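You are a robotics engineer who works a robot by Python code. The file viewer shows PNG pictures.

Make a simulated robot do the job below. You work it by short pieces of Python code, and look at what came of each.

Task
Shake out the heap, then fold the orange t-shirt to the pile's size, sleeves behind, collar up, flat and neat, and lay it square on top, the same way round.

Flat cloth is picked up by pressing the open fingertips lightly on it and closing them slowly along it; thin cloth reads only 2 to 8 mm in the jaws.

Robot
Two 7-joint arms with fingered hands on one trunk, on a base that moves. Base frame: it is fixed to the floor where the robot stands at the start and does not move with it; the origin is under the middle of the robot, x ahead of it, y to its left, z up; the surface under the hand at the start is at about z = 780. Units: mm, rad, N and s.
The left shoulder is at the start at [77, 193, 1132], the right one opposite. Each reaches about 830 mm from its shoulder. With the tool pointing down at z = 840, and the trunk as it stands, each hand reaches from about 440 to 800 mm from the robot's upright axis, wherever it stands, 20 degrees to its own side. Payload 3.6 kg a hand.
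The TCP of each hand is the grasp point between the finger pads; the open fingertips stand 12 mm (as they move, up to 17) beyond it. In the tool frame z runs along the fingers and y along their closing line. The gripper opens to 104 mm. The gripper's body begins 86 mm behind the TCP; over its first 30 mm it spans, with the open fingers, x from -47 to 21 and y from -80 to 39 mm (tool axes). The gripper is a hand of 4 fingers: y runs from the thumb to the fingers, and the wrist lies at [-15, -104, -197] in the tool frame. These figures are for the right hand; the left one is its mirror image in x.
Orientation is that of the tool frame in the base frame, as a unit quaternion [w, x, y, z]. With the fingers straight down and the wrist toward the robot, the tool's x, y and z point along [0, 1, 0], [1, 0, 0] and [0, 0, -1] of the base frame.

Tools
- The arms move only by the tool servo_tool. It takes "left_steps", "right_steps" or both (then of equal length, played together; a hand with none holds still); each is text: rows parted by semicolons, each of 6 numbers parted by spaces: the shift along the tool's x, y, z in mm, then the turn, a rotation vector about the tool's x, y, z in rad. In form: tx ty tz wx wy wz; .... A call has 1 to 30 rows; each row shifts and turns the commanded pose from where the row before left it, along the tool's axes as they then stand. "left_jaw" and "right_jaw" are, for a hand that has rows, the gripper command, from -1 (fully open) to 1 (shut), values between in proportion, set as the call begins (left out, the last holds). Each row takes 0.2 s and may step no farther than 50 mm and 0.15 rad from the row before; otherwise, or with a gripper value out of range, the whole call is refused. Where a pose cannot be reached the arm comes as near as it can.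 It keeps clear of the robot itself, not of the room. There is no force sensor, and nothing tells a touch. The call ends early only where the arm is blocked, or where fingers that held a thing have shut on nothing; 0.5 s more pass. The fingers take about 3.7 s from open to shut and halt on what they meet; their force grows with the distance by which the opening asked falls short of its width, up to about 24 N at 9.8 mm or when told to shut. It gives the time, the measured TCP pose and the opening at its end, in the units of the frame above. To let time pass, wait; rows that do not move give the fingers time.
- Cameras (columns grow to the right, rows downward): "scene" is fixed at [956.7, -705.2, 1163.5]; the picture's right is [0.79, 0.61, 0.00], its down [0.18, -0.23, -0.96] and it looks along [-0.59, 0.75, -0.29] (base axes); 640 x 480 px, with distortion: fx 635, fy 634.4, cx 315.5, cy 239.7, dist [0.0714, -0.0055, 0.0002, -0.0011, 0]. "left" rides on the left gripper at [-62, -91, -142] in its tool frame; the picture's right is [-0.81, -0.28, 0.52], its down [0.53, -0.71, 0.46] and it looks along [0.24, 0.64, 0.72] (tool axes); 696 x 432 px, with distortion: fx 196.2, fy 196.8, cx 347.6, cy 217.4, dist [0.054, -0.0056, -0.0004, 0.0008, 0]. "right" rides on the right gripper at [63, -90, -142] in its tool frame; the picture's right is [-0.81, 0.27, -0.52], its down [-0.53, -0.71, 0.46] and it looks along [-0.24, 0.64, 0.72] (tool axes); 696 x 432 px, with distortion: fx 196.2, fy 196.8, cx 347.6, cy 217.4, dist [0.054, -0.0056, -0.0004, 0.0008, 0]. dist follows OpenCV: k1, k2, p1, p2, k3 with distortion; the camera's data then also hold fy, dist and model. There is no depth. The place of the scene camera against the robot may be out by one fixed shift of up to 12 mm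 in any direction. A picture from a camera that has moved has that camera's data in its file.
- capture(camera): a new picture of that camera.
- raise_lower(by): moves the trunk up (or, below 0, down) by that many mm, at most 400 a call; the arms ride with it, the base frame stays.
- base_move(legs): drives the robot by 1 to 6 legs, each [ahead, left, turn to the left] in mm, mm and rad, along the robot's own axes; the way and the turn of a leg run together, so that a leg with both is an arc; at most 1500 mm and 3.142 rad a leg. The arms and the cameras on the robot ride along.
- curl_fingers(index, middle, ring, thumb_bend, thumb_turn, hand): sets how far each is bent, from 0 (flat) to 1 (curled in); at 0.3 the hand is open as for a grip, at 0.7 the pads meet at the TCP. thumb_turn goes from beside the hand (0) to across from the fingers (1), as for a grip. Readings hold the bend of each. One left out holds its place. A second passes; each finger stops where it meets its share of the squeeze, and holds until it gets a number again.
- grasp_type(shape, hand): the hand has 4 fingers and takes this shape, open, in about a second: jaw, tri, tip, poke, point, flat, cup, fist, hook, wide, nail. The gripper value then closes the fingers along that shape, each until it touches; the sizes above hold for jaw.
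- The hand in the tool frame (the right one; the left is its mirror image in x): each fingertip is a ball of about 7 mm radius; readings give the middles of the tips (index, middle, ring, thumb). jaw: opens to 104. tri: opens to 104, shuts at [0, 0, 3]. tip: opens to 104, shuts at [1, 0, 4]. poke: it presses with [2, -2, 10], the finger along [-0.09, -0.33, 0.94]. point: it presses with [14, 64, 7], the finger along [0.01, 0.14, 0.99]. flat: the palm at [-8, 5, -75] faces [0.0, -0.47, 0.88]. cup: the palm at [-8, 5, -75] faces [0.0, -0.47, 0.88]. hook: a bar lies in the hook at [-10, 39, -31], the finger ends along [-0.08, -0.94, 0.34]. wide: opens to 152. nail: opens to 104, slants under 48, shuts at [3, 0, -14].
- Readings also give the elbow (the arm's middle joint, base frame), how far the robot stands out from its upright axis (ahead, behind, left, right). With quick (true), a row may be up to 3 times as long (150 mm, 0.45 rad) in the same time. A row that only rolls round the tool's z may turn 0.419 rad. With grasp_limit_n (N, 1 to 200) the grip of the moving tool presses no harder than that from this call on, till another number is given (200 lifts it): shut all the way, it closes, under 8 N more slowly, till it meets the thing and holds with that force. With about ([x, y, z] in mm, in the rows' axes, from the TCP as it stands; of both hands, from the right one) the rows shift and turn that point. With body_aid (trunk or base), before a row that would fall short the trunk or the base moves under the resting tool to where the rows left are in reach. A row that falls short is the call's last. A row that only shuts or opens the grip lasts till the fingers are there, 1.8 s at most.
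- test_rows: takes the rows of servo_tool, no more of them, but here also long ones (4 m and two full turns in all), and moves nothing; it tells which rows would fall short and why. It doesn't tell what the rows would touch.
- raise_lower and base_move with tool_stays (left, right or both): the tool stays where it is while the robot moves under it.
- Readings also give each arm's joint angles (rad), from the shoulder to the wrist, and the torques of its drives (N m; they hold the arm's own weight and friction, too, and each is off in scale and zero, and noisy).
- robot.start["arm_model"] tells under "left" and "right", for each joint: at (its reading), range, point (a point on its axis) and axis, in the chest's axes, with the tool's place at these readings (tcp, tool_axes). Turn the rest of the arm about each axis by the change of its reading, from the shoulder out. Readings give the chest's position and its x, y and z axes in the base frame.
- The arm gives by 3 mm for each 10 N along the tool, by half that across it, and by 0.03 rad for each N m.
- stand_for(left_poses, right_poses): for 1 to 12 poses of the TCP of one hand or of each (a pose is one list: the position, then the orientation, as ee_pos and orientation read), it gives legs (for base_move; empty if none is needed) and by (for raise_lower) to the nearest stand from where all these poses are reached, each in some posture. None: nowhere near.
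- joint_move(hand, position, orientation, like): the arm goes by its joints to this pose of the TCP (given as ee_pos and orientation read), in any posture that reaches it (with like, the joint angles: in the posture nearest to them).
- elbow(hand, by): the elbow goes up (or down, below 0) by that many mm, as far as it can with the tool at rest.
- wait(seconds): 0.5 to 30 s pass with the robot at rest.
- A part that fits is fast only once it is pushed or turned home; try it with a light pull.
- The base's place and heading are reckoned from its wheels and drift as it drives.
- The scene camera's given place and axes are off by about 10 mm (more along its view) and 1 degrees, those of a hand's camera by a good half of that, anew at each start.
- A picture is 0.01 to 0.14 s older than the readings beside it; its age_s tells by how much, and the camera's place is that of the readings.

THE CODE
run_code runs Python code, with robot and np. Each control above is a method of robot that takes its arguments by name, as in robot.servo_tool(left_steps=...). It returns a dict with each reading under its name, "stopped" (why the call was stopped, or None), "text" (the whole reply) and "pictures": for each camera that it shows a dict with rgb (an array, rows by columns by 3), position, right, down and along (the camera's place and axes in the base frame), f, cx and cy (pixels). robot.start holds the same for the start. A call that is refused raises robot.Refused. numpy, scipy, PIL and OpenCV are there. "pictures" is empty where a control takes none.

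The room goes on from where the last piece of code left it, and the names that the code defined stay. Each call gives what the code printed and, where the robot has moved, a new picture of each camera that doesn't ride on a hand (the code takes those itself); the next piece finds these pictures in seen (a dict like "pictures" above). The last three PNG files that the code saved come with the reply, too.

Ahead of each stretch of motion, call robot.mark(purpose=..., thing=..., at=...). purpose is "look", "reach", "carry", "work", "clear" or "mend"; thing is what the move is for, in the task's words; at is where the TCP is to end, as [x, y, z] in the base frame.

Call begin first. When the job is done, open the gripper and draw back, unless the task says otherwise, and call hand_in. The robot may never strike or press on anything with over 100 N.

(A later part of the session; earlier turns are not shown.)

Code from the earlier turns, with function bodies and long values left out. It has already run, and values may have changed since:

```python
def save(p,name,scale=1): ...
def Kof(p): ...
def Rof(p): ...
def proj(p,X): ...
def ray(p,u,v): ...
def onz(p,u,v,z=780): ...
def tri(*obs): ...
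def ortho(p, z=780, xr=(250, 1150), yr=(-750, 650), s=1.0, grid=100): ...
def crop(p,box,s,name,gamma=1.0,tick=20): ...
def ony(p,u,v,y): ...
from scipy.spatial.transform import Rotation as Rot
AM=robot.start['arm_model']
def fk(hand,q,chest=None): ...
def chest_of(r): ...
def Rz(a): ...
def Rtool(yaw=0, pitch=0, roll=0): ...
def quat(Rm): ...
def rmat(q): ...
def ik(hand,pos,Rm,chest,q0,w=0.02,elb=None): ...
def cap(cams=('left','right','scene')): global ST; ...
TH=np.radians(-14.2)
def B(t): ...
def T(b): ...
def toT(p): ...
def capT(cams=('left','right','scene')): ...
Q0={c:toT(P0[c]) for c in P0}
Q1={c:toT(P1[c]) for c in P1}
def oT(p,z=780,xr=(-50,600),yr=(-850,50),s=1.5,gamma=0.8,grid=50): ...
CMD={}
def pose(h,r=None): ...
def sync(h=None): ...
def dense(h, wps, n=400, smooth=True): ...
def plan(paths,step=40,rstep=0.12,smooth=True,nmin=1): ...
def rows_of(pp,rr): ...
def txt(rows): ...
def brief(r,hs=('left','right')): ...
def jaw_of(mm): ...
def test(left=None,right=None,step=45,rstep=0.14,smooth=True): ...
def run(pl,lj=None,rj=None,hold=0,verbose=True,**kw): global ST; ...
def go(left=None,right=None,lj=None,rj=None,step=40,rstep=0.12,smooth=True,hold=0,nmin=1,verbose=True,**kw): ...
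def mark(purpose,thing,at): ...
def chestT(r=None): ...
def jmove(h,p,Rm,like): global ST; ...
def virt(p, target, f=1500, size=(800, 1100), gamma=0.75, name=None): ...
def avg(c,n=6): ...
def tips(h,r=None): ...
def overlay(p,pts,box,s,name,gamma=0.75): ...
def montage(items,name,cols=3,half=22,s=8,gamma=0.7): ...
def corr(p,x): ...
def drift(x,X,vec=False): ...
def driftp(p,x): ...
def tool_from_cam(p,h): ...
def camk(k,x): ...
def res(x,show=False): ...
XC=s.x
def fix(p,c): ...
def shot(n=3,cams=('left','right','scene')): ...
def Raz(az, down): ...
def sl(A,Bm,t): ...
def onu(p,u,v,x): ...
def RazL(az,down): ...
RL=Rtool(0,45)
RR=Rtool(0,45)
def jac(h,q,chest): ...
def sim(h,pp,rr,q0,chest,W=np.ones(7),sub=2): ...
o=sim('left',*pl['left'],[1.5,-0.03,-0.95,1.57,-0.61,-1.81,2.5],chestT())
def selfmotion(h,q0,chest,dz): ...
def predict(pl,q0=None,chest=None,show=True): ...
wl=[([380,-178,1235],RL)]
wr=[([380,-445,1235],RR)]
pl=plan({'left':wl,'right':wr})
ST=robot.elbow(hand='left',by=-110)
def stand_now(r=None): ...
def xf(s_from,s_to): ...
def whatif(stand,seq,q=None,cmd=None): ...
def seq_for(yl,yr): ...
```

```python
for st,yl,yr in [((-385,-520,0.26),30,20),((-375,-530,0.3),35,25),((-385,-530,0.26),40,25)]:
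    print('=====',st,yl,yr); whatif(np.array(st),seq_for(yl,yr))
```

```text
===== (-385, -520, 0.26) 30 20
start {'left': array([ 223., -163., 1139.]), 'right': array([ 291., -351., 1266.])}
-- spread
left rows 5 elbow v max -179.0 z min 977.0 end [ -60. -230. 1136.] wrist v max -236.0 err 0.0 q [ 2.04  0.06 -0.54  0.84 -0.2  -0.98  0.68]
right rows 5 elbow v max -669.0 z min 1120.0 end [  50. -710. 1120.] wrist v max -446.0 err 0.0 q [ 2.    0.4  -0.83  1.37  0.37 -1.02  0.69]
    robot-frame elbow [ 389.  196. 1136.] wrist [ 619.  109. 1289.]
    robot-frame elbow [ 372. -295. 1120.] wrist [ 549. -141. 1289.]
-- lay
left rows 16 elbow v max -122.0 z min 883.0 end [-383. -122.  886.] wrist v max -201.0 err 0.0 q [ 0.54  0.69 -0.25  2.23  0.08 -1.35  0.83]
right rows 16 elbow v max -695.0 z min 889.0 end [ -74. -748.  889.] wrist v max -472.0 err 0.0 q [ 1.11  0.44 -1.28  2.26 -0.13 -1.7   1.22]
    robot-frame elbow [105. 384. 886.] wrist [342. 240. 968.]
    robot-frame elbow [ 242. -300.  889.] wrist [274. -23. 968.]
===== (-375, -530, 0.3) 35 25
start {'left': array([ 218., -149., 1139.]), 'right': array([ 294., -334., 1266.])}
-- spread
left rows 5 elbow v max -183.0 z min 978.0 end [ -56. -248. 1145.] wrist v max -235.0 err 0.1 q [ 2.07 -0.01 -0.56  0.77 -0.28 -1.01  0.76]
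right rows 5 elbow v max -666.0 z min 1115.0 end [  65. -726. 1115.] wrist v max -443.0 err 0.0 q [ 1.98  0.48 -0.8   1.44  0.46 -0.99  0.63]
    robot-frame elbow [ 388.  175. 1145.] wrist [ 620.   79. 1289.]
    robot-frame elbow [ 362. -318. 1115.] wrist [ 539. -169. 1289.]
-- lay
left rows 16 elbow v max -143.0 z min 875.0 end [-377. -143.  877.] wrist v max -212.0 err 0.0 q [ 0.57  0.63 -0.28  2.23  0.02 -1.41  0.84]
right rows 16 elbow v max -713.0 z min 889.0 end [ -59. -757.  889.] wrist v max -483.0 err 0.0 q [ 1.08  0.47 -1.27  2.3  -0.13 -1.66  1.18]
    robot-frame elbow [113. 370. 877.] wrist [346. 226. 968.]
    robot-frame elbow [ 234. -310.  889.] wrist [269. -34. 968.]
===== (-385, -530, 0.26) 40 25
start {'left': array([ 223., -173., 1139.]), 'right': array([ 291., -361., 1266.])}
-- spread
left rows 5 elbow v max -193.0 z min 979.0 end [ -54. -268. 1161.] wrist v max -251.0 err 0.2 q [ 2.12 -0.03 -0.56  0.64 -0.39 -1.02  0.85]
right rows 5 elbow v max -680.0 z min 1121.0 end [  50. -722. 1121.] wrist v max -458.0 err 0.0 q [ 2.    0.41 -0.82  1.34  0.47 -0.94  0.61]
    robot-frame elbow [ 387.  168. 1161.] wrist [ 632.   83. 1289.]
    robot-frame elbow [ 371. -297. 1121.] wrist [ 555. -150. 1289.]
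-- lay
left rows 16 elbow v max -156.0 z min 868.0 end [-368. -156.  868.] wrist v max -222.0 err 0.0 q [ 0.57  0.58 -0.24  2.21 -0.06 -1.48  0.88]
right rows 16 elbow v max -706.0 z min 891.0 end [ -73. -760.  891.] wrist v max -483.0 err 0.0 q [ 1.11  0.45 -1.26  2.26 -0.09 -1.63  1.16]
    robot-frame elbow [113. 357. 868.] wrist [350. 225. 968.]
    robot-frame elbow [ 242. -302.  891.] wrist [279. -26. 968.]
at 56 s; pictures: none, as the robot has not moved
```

```python
def drive(to,**kw):
    global ST
    s=stand_now(); th=to[2]-s[2]; d=Rz(-s[2]-th/2)@np.array([to[0]-s[0],to[1]-s[1],0])
    k=1 if abs(th)<1e-3 else (th/2)/np.sin(th/2)
    ST=robot.base_move(legs=[[float(d[0]*k),float(d[1]*k),float(th)]],**kw); sync(); print('stand',stand_now().round(3),ST['stopped']); brief(ST)
def safe(left=None,right=None,lim=-105,**kw):
    pl=plan({h:w for h,w in (('left',left),('right',right)) if w},**kw)
    r=predict(pl)
    t=robot.test_rows(**{h+'_steps':txt(rows_of(*pl[h])[:30]) for h in pl})['text']
    if 'every row' not in t: print(t); raise RuntimeError('reach')
    if 'left' in r and r['left']['ev']>lim: raise RuntimeError('wall')
    return pl
mark('work','orange t-shirt, spread and shake out',[330,-150,1240])
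drive((-375,-525,0.28))
RL=Rtool(28,48);RR=Rtool(20,48)
pl=safe(left=[([330,-150,1240],RL)],right=[([330,-417,1240],RR)])
run(pl,hold=2)
Q=shot()
virt(Q['left'],[330,-250,1190],450,(1000,750),name='a.png')
virt(Q['right'],[330,-320,1190],450,(1000,750),name='b.png')
```

```text
stand [-3.73703e+02 -5.25117e+02  2.92000e-01] None
left T [ 222.4 -152.4 1138.9] err [0. 0. 0.] 0.0 open 0.0 elbow [-149. -177.  946.] q [ 1.36  0.28 -0.27  1.94 -0.15 -1.3   0.95]
right T [ 295.5 -337.6 1265.8] err [0. 0. 0.] 0.0 open 0.0 elbow [  62. -650. 1134.] q [ 2.05  0.23 -0.89  1.55  0.16 -1.34  0.87]
t 57.7 stopped None trunk [-365.0, 171.0]
left rows 5 elbow v max -173.0 z min 974.0 end [ -74. -190. 1097.] wrist v max -228.0 err 0.0 q [ 1.91  0.19 -0.51  1.24 -0.07 -1.16  0.57]
right rows 5 elbow v max -663.0 z min 1111.0 end [  63. -719. 1111.] wrist v max -438.0 err 0.0 q [ 1.97  0.45 -0.81  1.64  0.32 -1.23  0.77]
left T [ 329.4 -150.4 1240.5] err [-0.6 -0.4  0.5] 0.004 open 0.0 elbow [ -77. -184. 1103.] q [ 1.93  0.22 -0.57  1.24 -0.04 -1.17  0.62]
right T [ 329.9 -418.2 1240. ] err [-0.1 -1.2 -0. ] 0.004 open 0.0 elbow [  63. -721. 1112.] q [ 1.97  0.45 -0.82  1.64  0.33 -1.23  0.77]
t 59.7 stopped None trunk [-365.0, 171.0]
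at 60 s; pictures: scene, a.png, b.png
```

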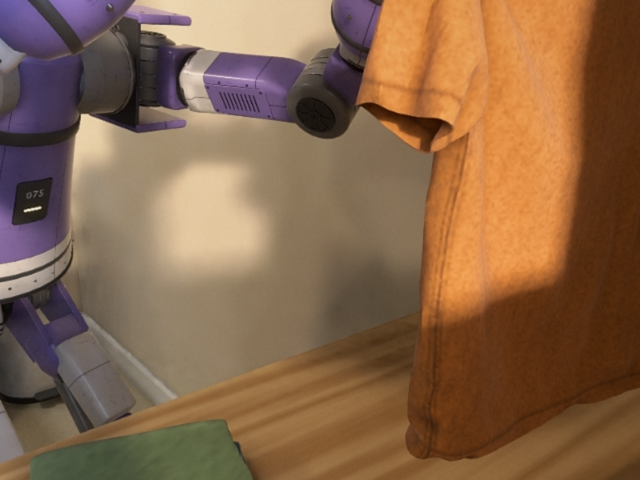

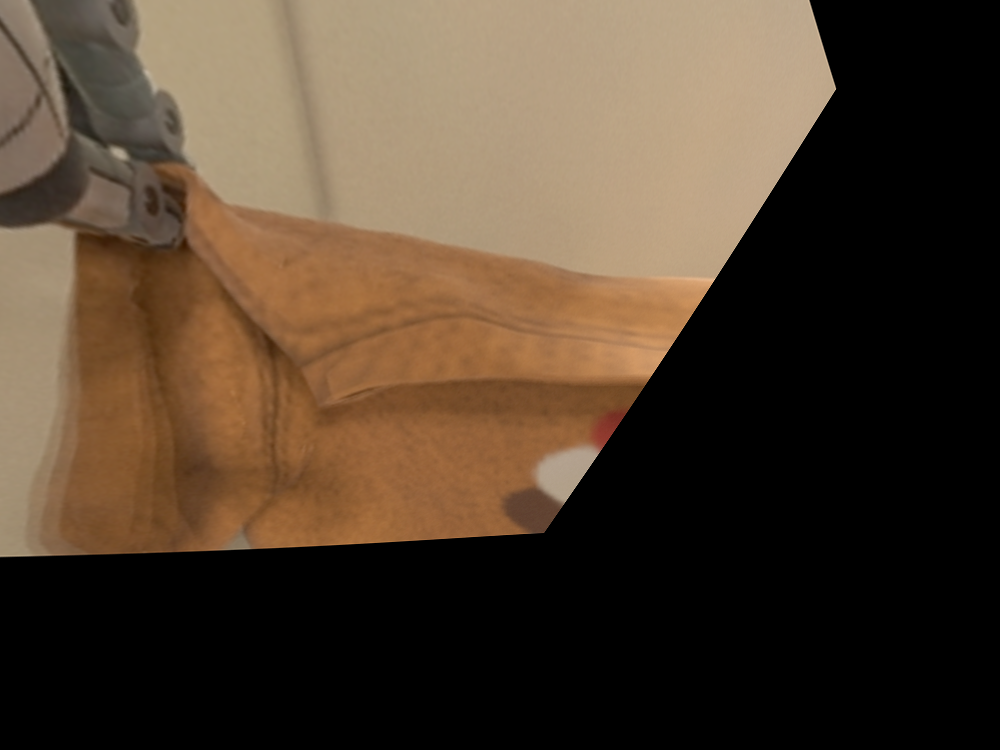

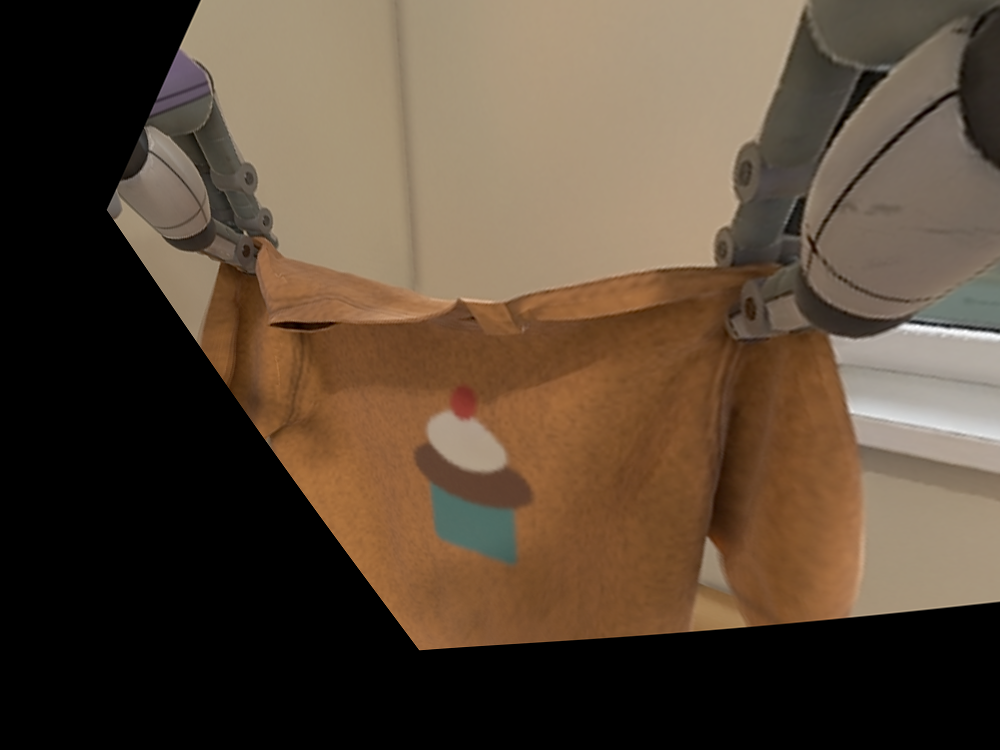

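```python
def direct(paths):
    return {h:(np.array([CMD[h][0]]+[np.array(p,float) for p in paths[h]]),np.array([CMD[h][1]]*(len(paths[h])+1))) for h in paths}
offs=[(15,50),(15,50),(-15,-45),(-15,-45),(15,50),(15,50),(-15,-45),(-15,-45),(0,0),(0,0),(0,0)]
pl=direct({'left':[[330+a,-146,1240+b] for a,b in offs],'right':[[330+a,-420,1240+b] for a,b in offs]})
r=predict(pl)
assert r['left']['ev']<-105
run(pl,quick=True)
Q=shot(1)
virt(Q['left'],[330,-250,1190],450,(1000,750),name='a.png')
virt(Q['right'],[330,-320,1190],450,(1000,750),name='b.png')
```

```text
left rows 11 elbow v max -167.0 z min 1062.0 end [ -79. -180. 1103.] wrist v max -234.0 err 0.1 q [ 1.93  0.23 -0.57  1.24 -0.03 -1.15  0.62]
right rows 11 elbow v max -704.0 z min 1081.0 end [  62. -723. 1113.] wrist v max -508.0 err 0.0 q [ 1.97  0.46 -0.82  1.64  0.33 -1.23  0.78]
left T [ 329.3 -146.2 1240.1] err [-0.7 -0.2  0.1] 0.002 open 0.0 elbow [ -78. -181. 1102.] q [ 1.93  0.23 -0.57  1.24 -0.03 -1.16  0.62]
right T [ 329.5 -420.  1239.9] err [-0.5 -0.  -0.1] 0.004 open 0.0 elbow [  62. -722. 1111.] q [ 1.96  0.46 -0.81  1.65  0.33 -1.23  0.77]
t 64.6 stopped None trunk [-365.0, 171.0]
at 65 s; pictures: scene, a.png, b.png
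```

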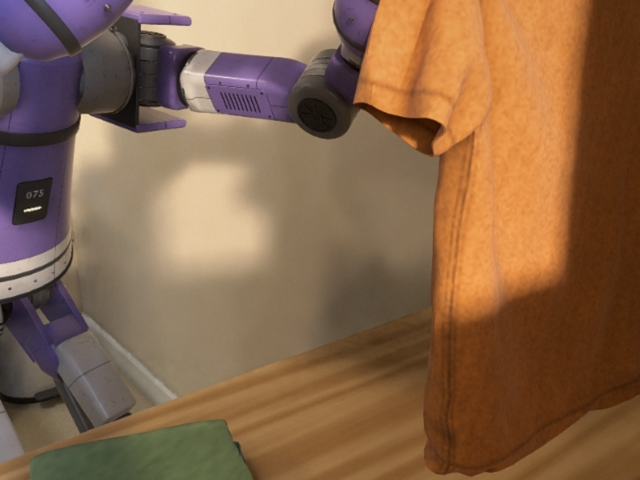

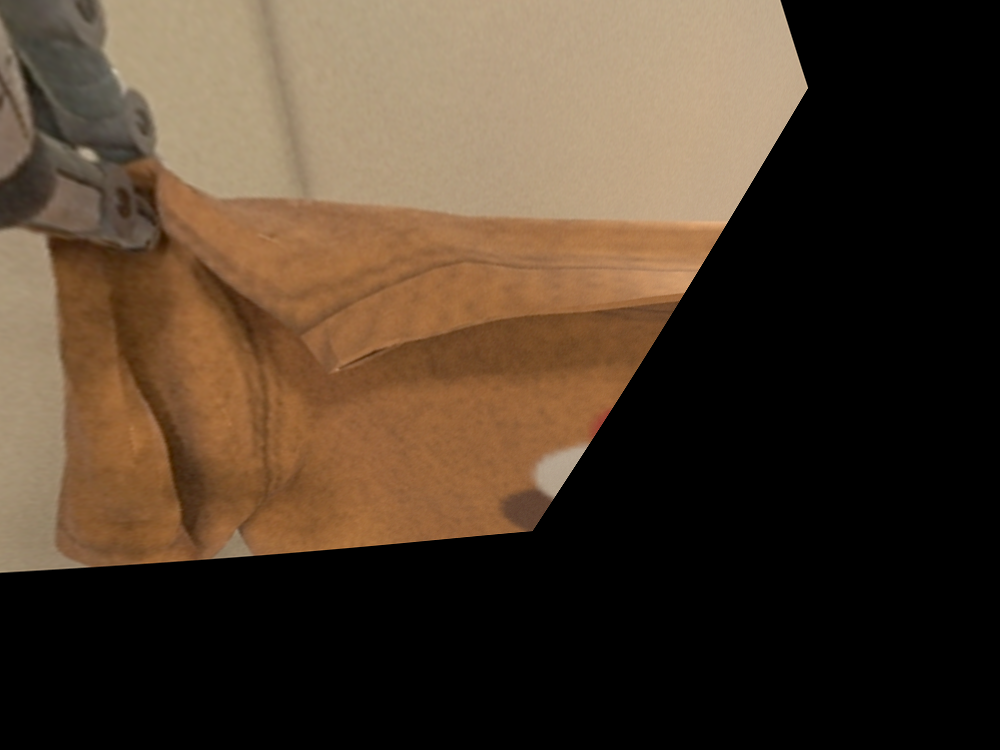

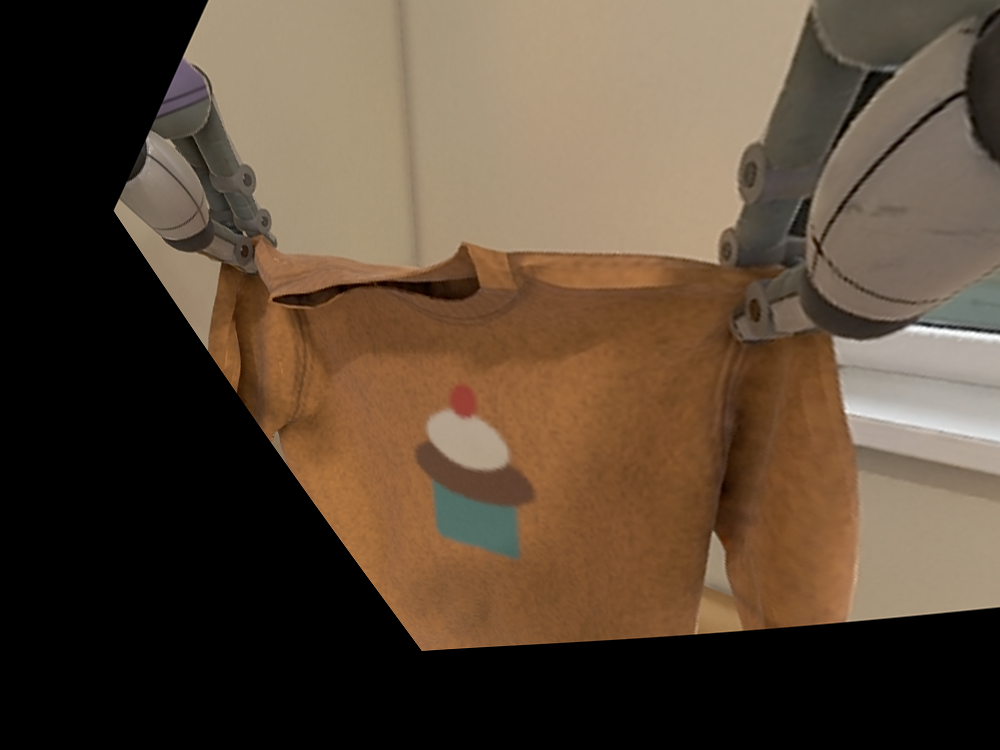

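```python
print(onu(Q['scene'],440,475,335))
vl,vr=-130,-402
key=[(412,1185,56,22),(385,1140,52,22),(215,935,33,28),(85,828,18,32),(26,806,14,32)]
wl=[([u,vl,z],Rtool(y,p)) for u,z,p,y in key]; wr=[([u,vr,z],Rtool(22,p)) for u,z,p,y in key]
pl=safe(left=wl,right=wr,step=26)
print(len(pl['left'][0]))
mark('carry','orange t-shirt, lay flat face down',[26,vl,800])
run(pl)
Q=Q10=shot()
save(Q['left'],'l.png',2);save(Q['right'],'r.png',2)
```

```text
[ 335. -406.  841.]
left rows 26 elbow v max -95.0 z min 903.0 end [-373.  -95.  914.] wrist v max -196.0 err 0.0 q [ 0.63  0.82 -0.38  2.22  0.09 -1.33  0.99]
right rows 26 elbow v max -702.0 z min 877.0 end [ -74. -743.  877.] wrist v max -472.0 err 0.0 q [ 1.04  0.42 -1.2   2.28 -0.19 -1.68  1.13]
Traceback (most recent call last):
  File "code39", line 6, in <module>
    pl=safe(left=wl,right=wr,step=26)
  File "code37", line 12, in safe
    if 'left' in r and r['left']['ev']>lim: raise RuntimeError('wall')
                                            ^^^^^^^^^^^^^^^^^^^^^^^^^^
RuntimeError: wall
at 68 s; pictures: scene
```

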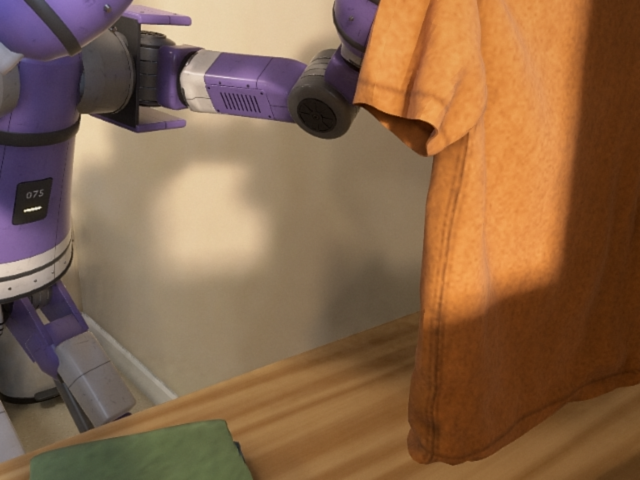

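```python
key=[(412,1200,56,24),(392,1160,52,25),(220,945,33,36),(88,830,18,43),(26,806,14,45)]
wl=[([u,vl,z],Rtool(y,p)) for u,z,p,y in key]; wr=[([u,vr,z],Rtool(22,p)) for u,z,p,y in key]
pl=safe(left=wl,right=wr,step=27)
mark('carry','orange t-shirt, lay flat face down',[26,vl,800])
run(pl)
Q=Q10=shot()
save(Q['left'],'l.png',2);save(Q['right'],'r.png',2)
```

```text
left rows 25 elbow v max -131.0 z min 881.0 end [-349. -131.  882.] wrist v max -207.0 err 0.0 q [ 0.67  0.64 -0.39  2.2  -0.1  -1.55  1.04]
right rows 25 elbow v max -699.0 z min 879.0 end [ -72. -744.  879.] wrist v max -472.0 err 0.0 q [ 1.05  0.42 -1.21  2.28 -0.19 -1.69  1.14]
left T [  26.2 -130.6  806.6] err [ 0.2 -0.6  0.6] 0.001 open 0.0 elbow [-349. -131.  883.] q [ 0.68  0.65 -0.39  2.2  -0.1  -1.56  1.04]
right T [  25.  -402.2  806. ] err [-1.  -0.2 -0. ] 0.008 open 0.0 elbow [ -71. -743.  880.] q [ 1.05  0.42 -1.22  2.28 -0.18 -1.7   1.14]
t 73.8 stopped None trunk [-365.0, 171.0]
at 74 s; pictures: scene, l.png, r.png
```

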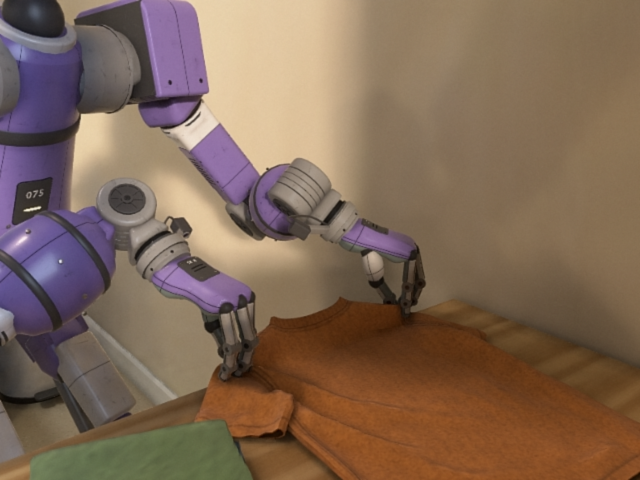

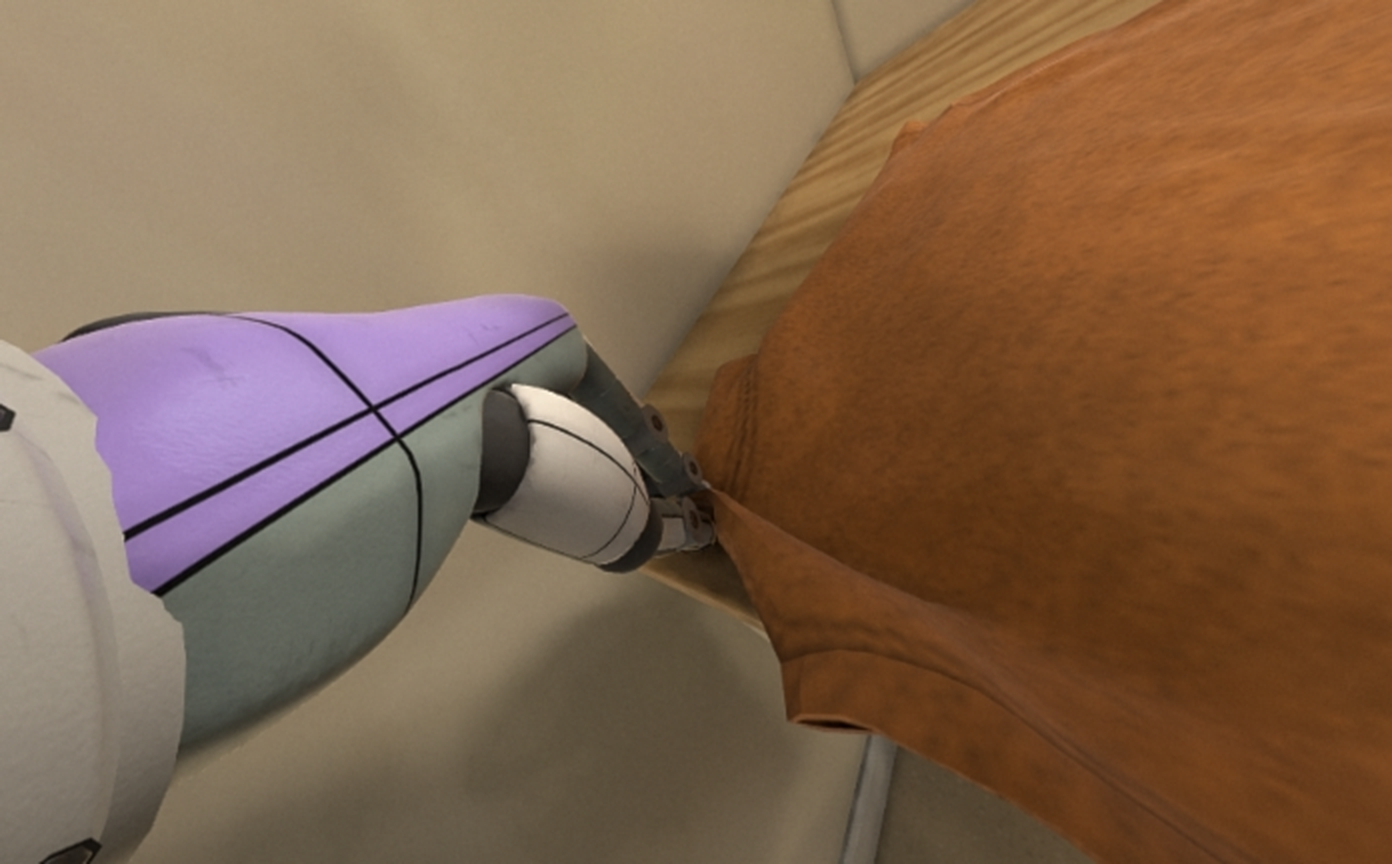

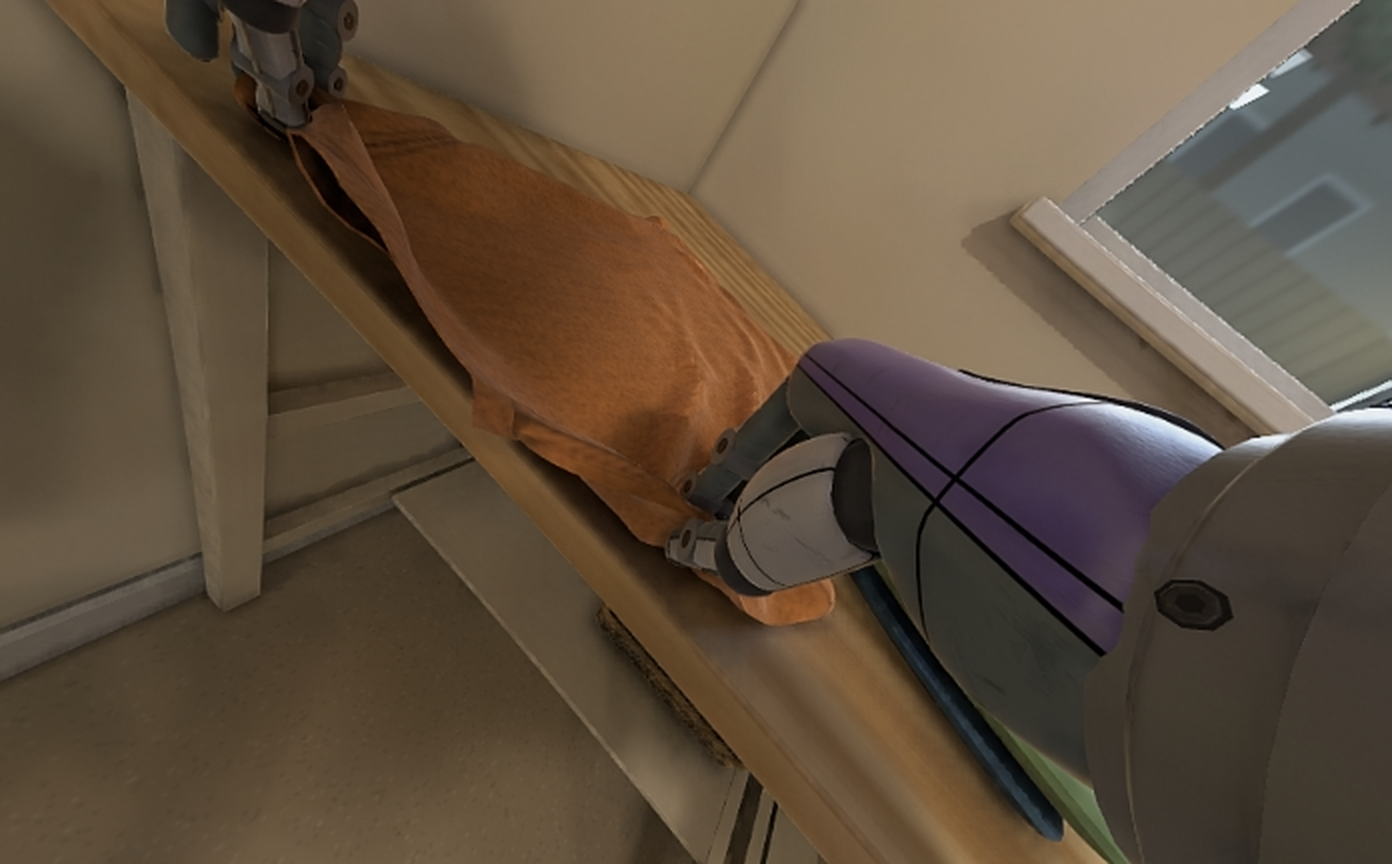

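```python
oT(Q['left'],782,(-80,450),(-520,20),2).save('a.png')
oT(Q['right'],782,(-80,450),(-560,20),2).save('b.png')
oT(Q['scene'],782,(-80,450),(-560,20),2).save('c.png')
print('neckL',tri((Q['left'],394,360),(Q['scene'],339,297)),'neckR',tri((Q['right'],237,212),(Q['scene'],271,317)))
```

```text
neckL (array([ -15.8, -210. ,  829.8]), [0.1, 0.1]) neckR (array([ -28.3, -322.3,  821.5]), [6.5, 6.5])
at 74 s; pictures: a.png, b.png, c.png
```

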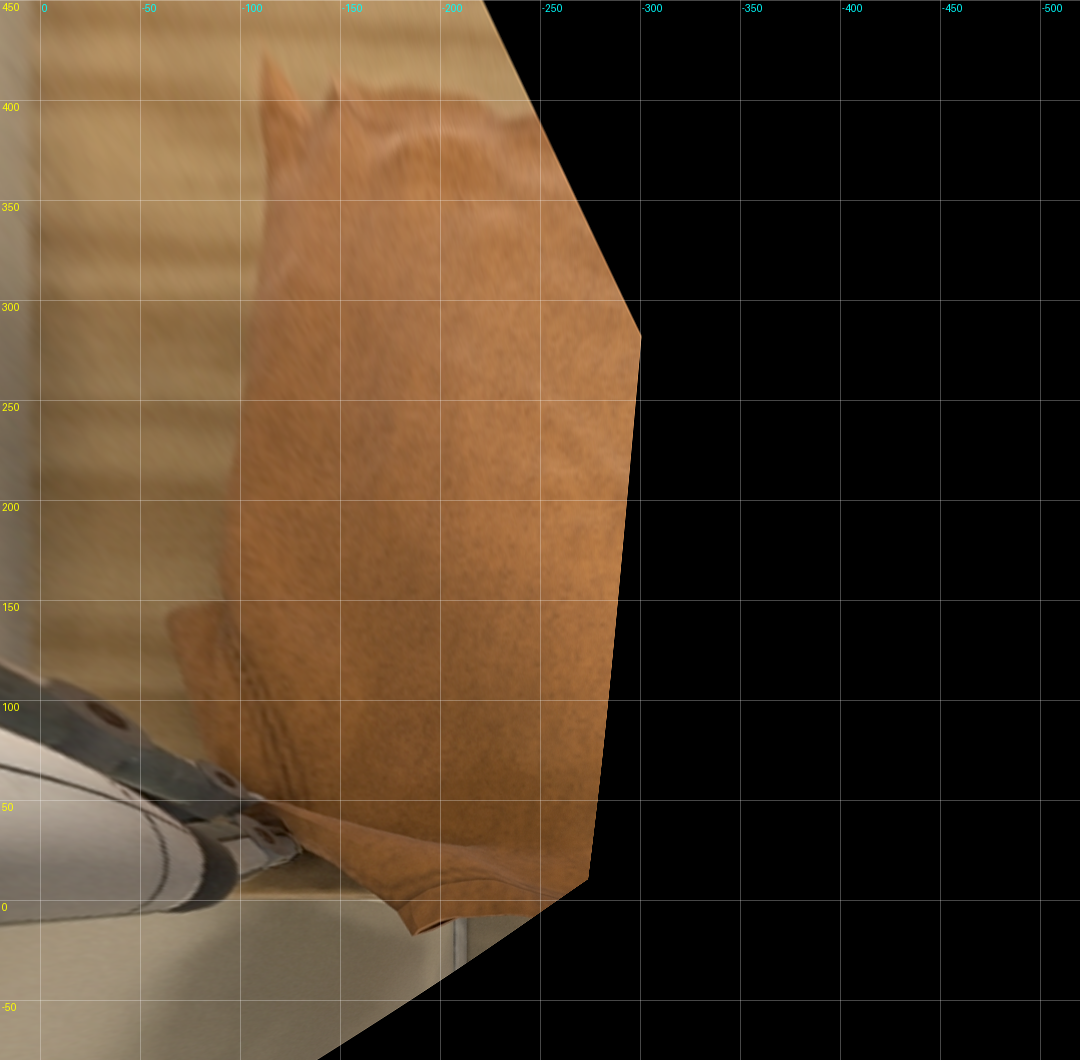

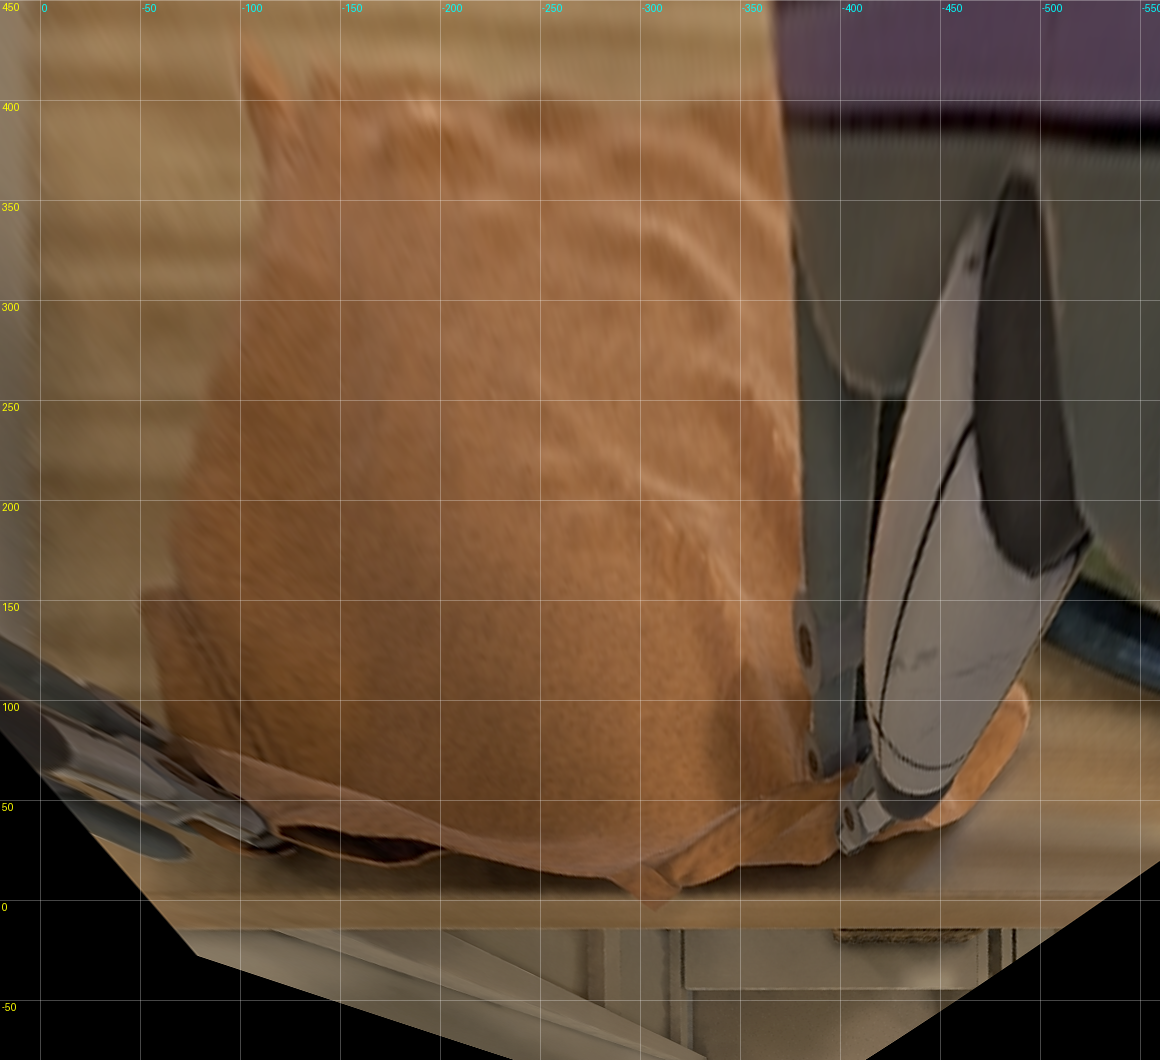

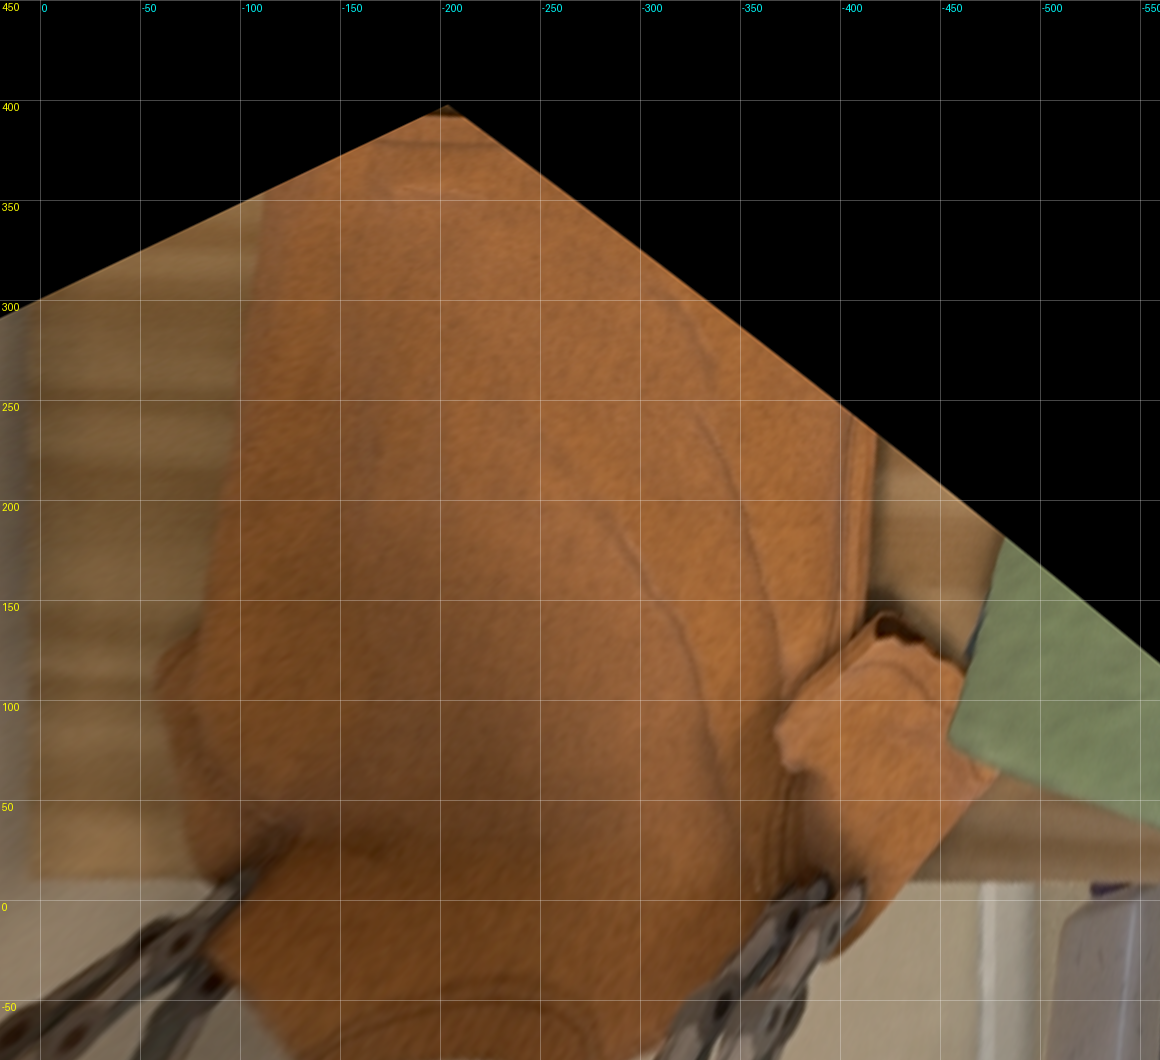

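```python
mark('clear','orange t-shirt',[90,-150,930])
go(left=[([24,vl,801],None)],right=[([24,vr,801],None)],lj=36,rj=36,nmin=2,hold=4,verbose=False)
wl=[([10,vl+2,830],None),([30,-140,890],Rtool(40,10)),([80,-150,935],Rtool(35,8))]
wr=[([10,vr-3,830],None),([40,-410,900],Rtool(22,10)),([210,-420,975],Rtool(25,8))]
pl=safe(left=wl,right=wr,step=32)
run(pl)
Q=Q11=shot()
oT(Q['left'],784,(-80,450),(-520,20),2).save('a.png')
oT(Q['right'],784,(-80,450),(-560,20),2).save('b.png')
```

```text
left rows 10 elbow v max -112.0 z min 889.0 end [-234. -117.  928.] wrist v max -213.0 err 0.0 q [ 1.15  0.57 -0.36  2.14  0.27 -1.87  0.77]
right rows 10 elbow v max -702.0 z min 879.0 end [  23. -704.  977.] wrist v max -474.0 err 0.0 q [ 1.49  0.36 -0.67  1.88  0.47 -1.71  0.65]
left T [  79.6 -150.4  935. ] err [-0.4 -0.4 -0. ] 0.003 open 35.5 elbow [-234. -120.  925.] q [ 1.14  0.56 -0.35  2.14  0.26 -1.87  0.76]
right T [ 209.3 -420.7  975.6] err [-0.7 -0.7  0.6] 0.008 open 35.0 elbow [  23. -704.  977.] q [ 1.49  0.35 -0.67  1.88  0.47 -1.72  0.65]
t 78.2 stopped None trunk [-365.0, 171.0]
at 78 s; pictures: scene, a.png, b.png
```

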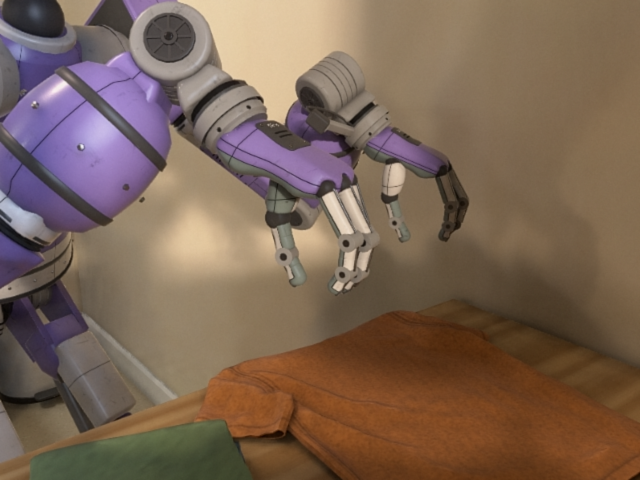

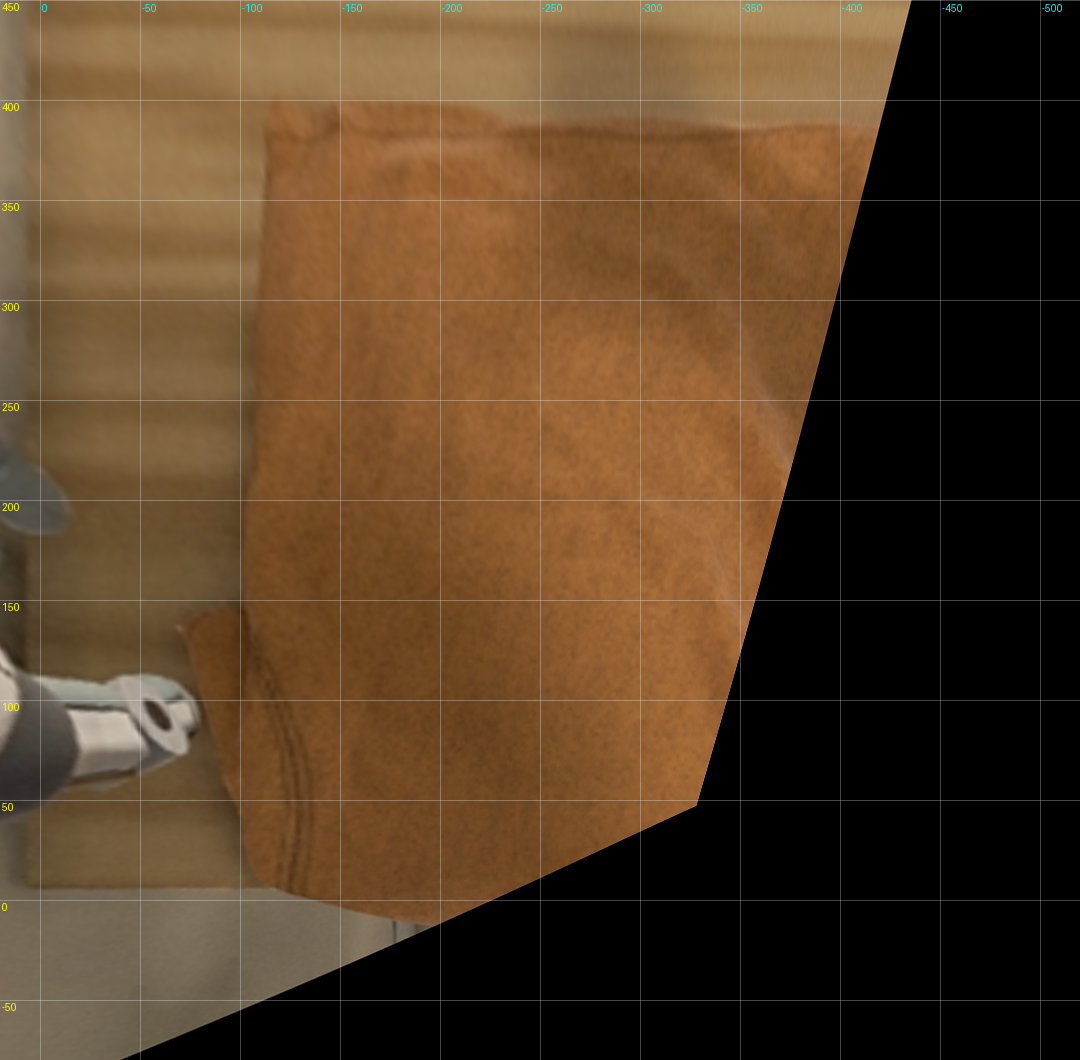

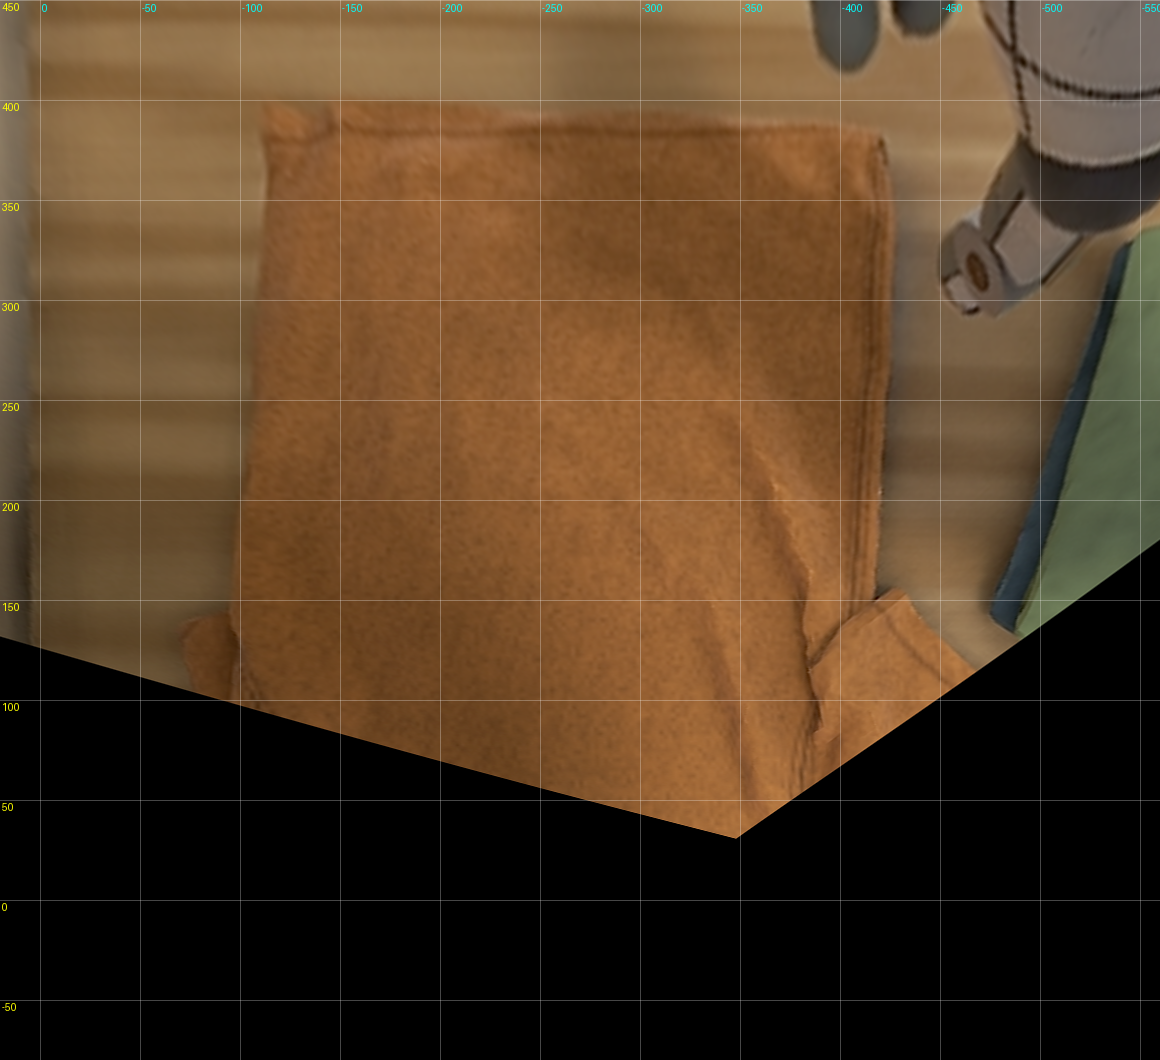

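```python
R0c=driftp(fix(Q0['right'],'right'),XC[18:21])
print('shelf corner',tri((R0c,274,385),(Q10['right'],196,248)))
oT(fix(Q1['right'],'right'),808,(30,360),(-760,-430),3,grid=20).save('a.png')
def arc(p0,p1,h,n,Rm=None,z0=None):
    p0=np.array(p0,float);p1=np.array(p1,float); out=[]
    for i in range(1,n+1):
        t=np.pi*i/n; s=(1-np.cos(t))/2
        out.append((p0+(p1-p0)*s+[0,0,h*np.sin(t)],Rm))
    return out
RLa=Rtool(15,1);RRa=Rtool(28,1)
gl=[118,-86,792];gr=[366,-128,792]
seq=[('to',{'left':[([118,-86,840],RLa),(gl,RLa)],'right':[([366,-128,840],RRa),(gr,RRa)]}),
 ('fold',{'left':arc(gl,[118,-253,800],68,6),'right':arc(gr,[366,-224,800],40,6)}),
 ('to2',{'left':[([110,-350,880],None),([105,-452,792],Rtool(15,1))],'right':[([366,-320,860],None),([366,-412,792],Rtool(15,1))]}),
 ('fold2',{'left':arc([105,-452,792],[105,-255,805],80,6),'right':arc([366,-412,792],[366,-310,800],40,6)})]
for st in [(-250,-455,0.40),(-255,-480,0.40),(-260,-470,0.5)]:
    print('=====',st); whatif(np.array(st),seq)
```

```text
shelf corner (array([ -98.7, -482.5, 1076.2]), [74.0, 74.0])
===== (-250, -455, 0.4)
start {'left': array([160., -33., 934.]), 'right': array([ 319., -288.,  976.])}
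-- to
left rows 7 elbow v max -36.0 z min 889.0 end [-258.  -51.  889.] wrist v max -99.0 err 0.0 q [ 0.72  0.66 -0.33  2.15  0.45 -1.4   0.47]
right rows 7 elbow v max -433.0 z min 985.0 end [ 118. -433. 1000.] wrist v max -192.0 err 0.0 q [ 1.59 -0.16 -0.87  0.71  0.28 -1.06  0.66]
    robot-frame elbow [150. 375. 889.] wrist [378. 226. 987.]
    robot-frame elbow [ 348. -123. 1000.] wrist [589.  37. 987.]
-- fold
left rows 6 elbow v max -47.0 z min 855.0 end [-194. -117.  855.] wrist v max -112.0 err 0.0 q [ 0.84  0.38 -0.78  2.3   0.06 -1.72  0.75]
right rows 6 elbow v max -445.0 z min 948.0 end [ 136. -536.  948.] wrist v max -199.0 err 0.0 q [ 1.41  0.17 -0.82  1.27  0.32 -1.27  0.64]
    robot-frame elbow [183. 289. 855.] wrist [313.  73. 995.]
    robot-frame elbow [ 324. -225.  948.] wrist [551. -52. 995.]
-- to2
left rows 7 elbow v max -139.0 z min 839.0 end [-145. -256.  839.] wrist v max -295.0 err 140.3 q [ 0.83 -0.07 -1.22  2.06 -0.34 -1.9   0.97]
right rows 7 elbow v max -562.0 z min 922.0 end [ 109. -689.  922.] wrist v max -317.0 err 0.0 q [ 1.12  0.6  -0.64  1.76  0.37 -1.39  0.77]
    robot-frame elbow [174. 143. 839.] wrist [ 223. -101.  987.]
    robot-frame elbow [ 239. -355.  922.] wrist [ 475. -200.  987.]
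-- fold2
left rows 7 elbow v max -270.0 z min 821.0 end [-230. -270.  821.] wrist v max -268.0 err 0.0 q [ 0.5  -0.05 -0.44  2.35 -0.24 -1.69  0.18]
right rows 7 elbow v max -598.0 z min 927.0 end [ 128. -598.  927.] wrist v max -352.0 err 0.0 q [ 1.29  0.34 -0.76  1.54  0.25 -1.44  0.82]
    robot-frame elbow [ 91. 163. 821.] wrist [ 300.   76. 1000.]
    robot-frame elbow [ 293. -279.  927.] wrist [ 515. -106.  995.]
===== (-255, -480, 0.4)
start {'left': array([155., -58., 934.]), 'right': array([ 314., -313.,  976.])}
-- to
left rows 8 elbow v max -56.0 z min 893.0 end [-262.  -71.  893.] wrist v max -99.0 err 0.0 q [ 0.74  0.67 -0.29  2.08  0.5  -1.37  0.41]
right rows 8 elbow v max -402.0 z min 987.0 end [  92. -402. 1065.] wrist v max -192.0 err 34.5 q [ 1.85 -0.34 -1.37  0.13  0.83 -0.76  0.67]
    robot-frame elbow [152. 379. 893.] wrist [392. 247. 987.]
    robot-frame elbow [ 350.  -63. 1065.] wrist [612.  39. 998.]
-- fold
left rows 6 elbow v max -66.0 z min 858.0 end [-207. -132.  858.] wrist v max -112.0 err 0.0 q [ 0.83  0.42 -0.7   2.28  0.12 -1.67  0.71]
right rows 6 elbow v max -401.0 z min 1052.0 end [ 119. -429. 1066.] wrist v max -203.0 err 66.3 q [ 1.79 -0.32  0.05  0.13 -0.35 -0.76  0.32]
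    robot-frame elbow [180. 302. 858.] wrist [327.  94. 995.]
    robot-frame elbow [ 364.  -99. 1066.] wrist [628. -10. 987.]
-- to2
left rows 7 elbow v max -58.0 z min 859.0 end [ -29. -180.  944.] wrist v max -295.0 err 0.6 q [ 1.47  0.08 -1.63  2.09  0.28 -1.89  1.64]
right rows 7 elbow v max -436.0 z min 1055.0 end [ 155. -487. 1055.] wrist v max -264.0 err 162.1 q [ 1.79 -0.15  0.69  0.13 -0.72 -0.76  0.05]
    robot-frame elbow [325. 188. 944.] wrist [238. -85. 987.]
    robot-frame elbow [ 375. -166. 1055.] wrist [ 650. -130.  971.]
-- fold2
left rows 7 elbow v max -16.0 z min 958.0 end [-145.  -16.  998.] wrist v max -268.0 err 0.0 q [ 1.52  0.76 -1.48  2.33  0.39 -1.52  1.41]
right rows 7 elbow v max -487.0 z min 1055.0 end [ 155. -487. 1055.] wrist v max -347.0 err 161.5 q [ 1.79 -0.15  0.7   0.13 -0.72 -0.76  0.05]
    robot-frame elbow [282. 385. 998.] wrist [ 314.   97. 1000.]
    robot-frame elbow [ 375. -167. 1055.] wrist [ 650. -130.  971.]
===== (-260, -470, 0.5)
start {'left': array([106., -10., 934.]), 'right': array([ 289., -247.,  976.])}
-- to
left rows 7 elbow v max -48.0 z min 889.0 end [-261.  -70.  889.] wrist v max -99.0 err 0.0 q [ 0.88  0.58 -0.46  2.02  0.46 -1.39  0.41]
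right rows 7 elbow v max -436.0 z min 984.0 end [ 122. -436.  996.] wrist v max -192.0 err 0.0 q [ 1.59 -0.06 -0.82  0.74  0.27 -1.08  0.67]
    robot-frame elbow [191. 351. 889.] wrist [415. 196. 987.]
    robot-frame elbow [ 352. -153.  996.] wrist [605. -14. 987.]
-- fold
left rows 6 elbow v max -66.0 z min 859.0 end [-208. -134.  859.] wrist v max -112.0 err 0.0 q [ 0.92  0.32 -0.82  2.19  0.11 -1.67  0.7 ]
right rows 6 elbow v max -447.0 z min 947.0 end [ 140. -538.  947.] wrist v max -199.0 err 0.0 q [ 1.39  0.25 -0.77  1.29  0.33 -1.28  0.66]
    robot-frame elbow [207. 270. 859.] wrist [334.  49. 995.]
    robot-frame elbow [ 319. -251.  947.] wrist [559. -98. 995.]
-- to2
left rows 7 elbow v max -85.0 z min 863.0 end [ -47. -182.  948.] wrist v max -295.0 err 0.4 q [ 1.48 -0.04 -1.66  1.99  0.29 -1.84  1.6 ]
right rows 7 elbow v max -565.0 z min 926.0 end [ 115. -694.  926.] wrist v max -317.0 err 0.0 q [ 1.07  0.67 -0.56  1.78  0.38 -1.39  0.8 ]
    robot-frame elbow [325. 151. 948.] wrist [ 228. -119.  987.]
    robot-frame elbow [ 222. -376.  926.] wrist [ 469. -238.  987.]
-- fold2
left rows 7 elbow v max -25.0 z min 962.0 end [-158.  -25.  978.] wrist v max -268.0 err 0.0 q [ 1.5   0.59 -1.45  2.25  0.39 -1.54  1.32]
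right rows 7 elbow v max -601.0 z min 927.0 end [ 133. -601.  927.] wrist v max -352.0 err 0.0 q [ 1.26  0.42 -0.7   1.56  0.26 -1.44  0.84]
    robot-frame elbow [303. 342. 978.] wrist [ 322.   54. 1000.]
    robot-frame elbow [ 282. -303.  927.] wrist [ 518. -149.  995.]
at 78 s; pictures: a.png
```

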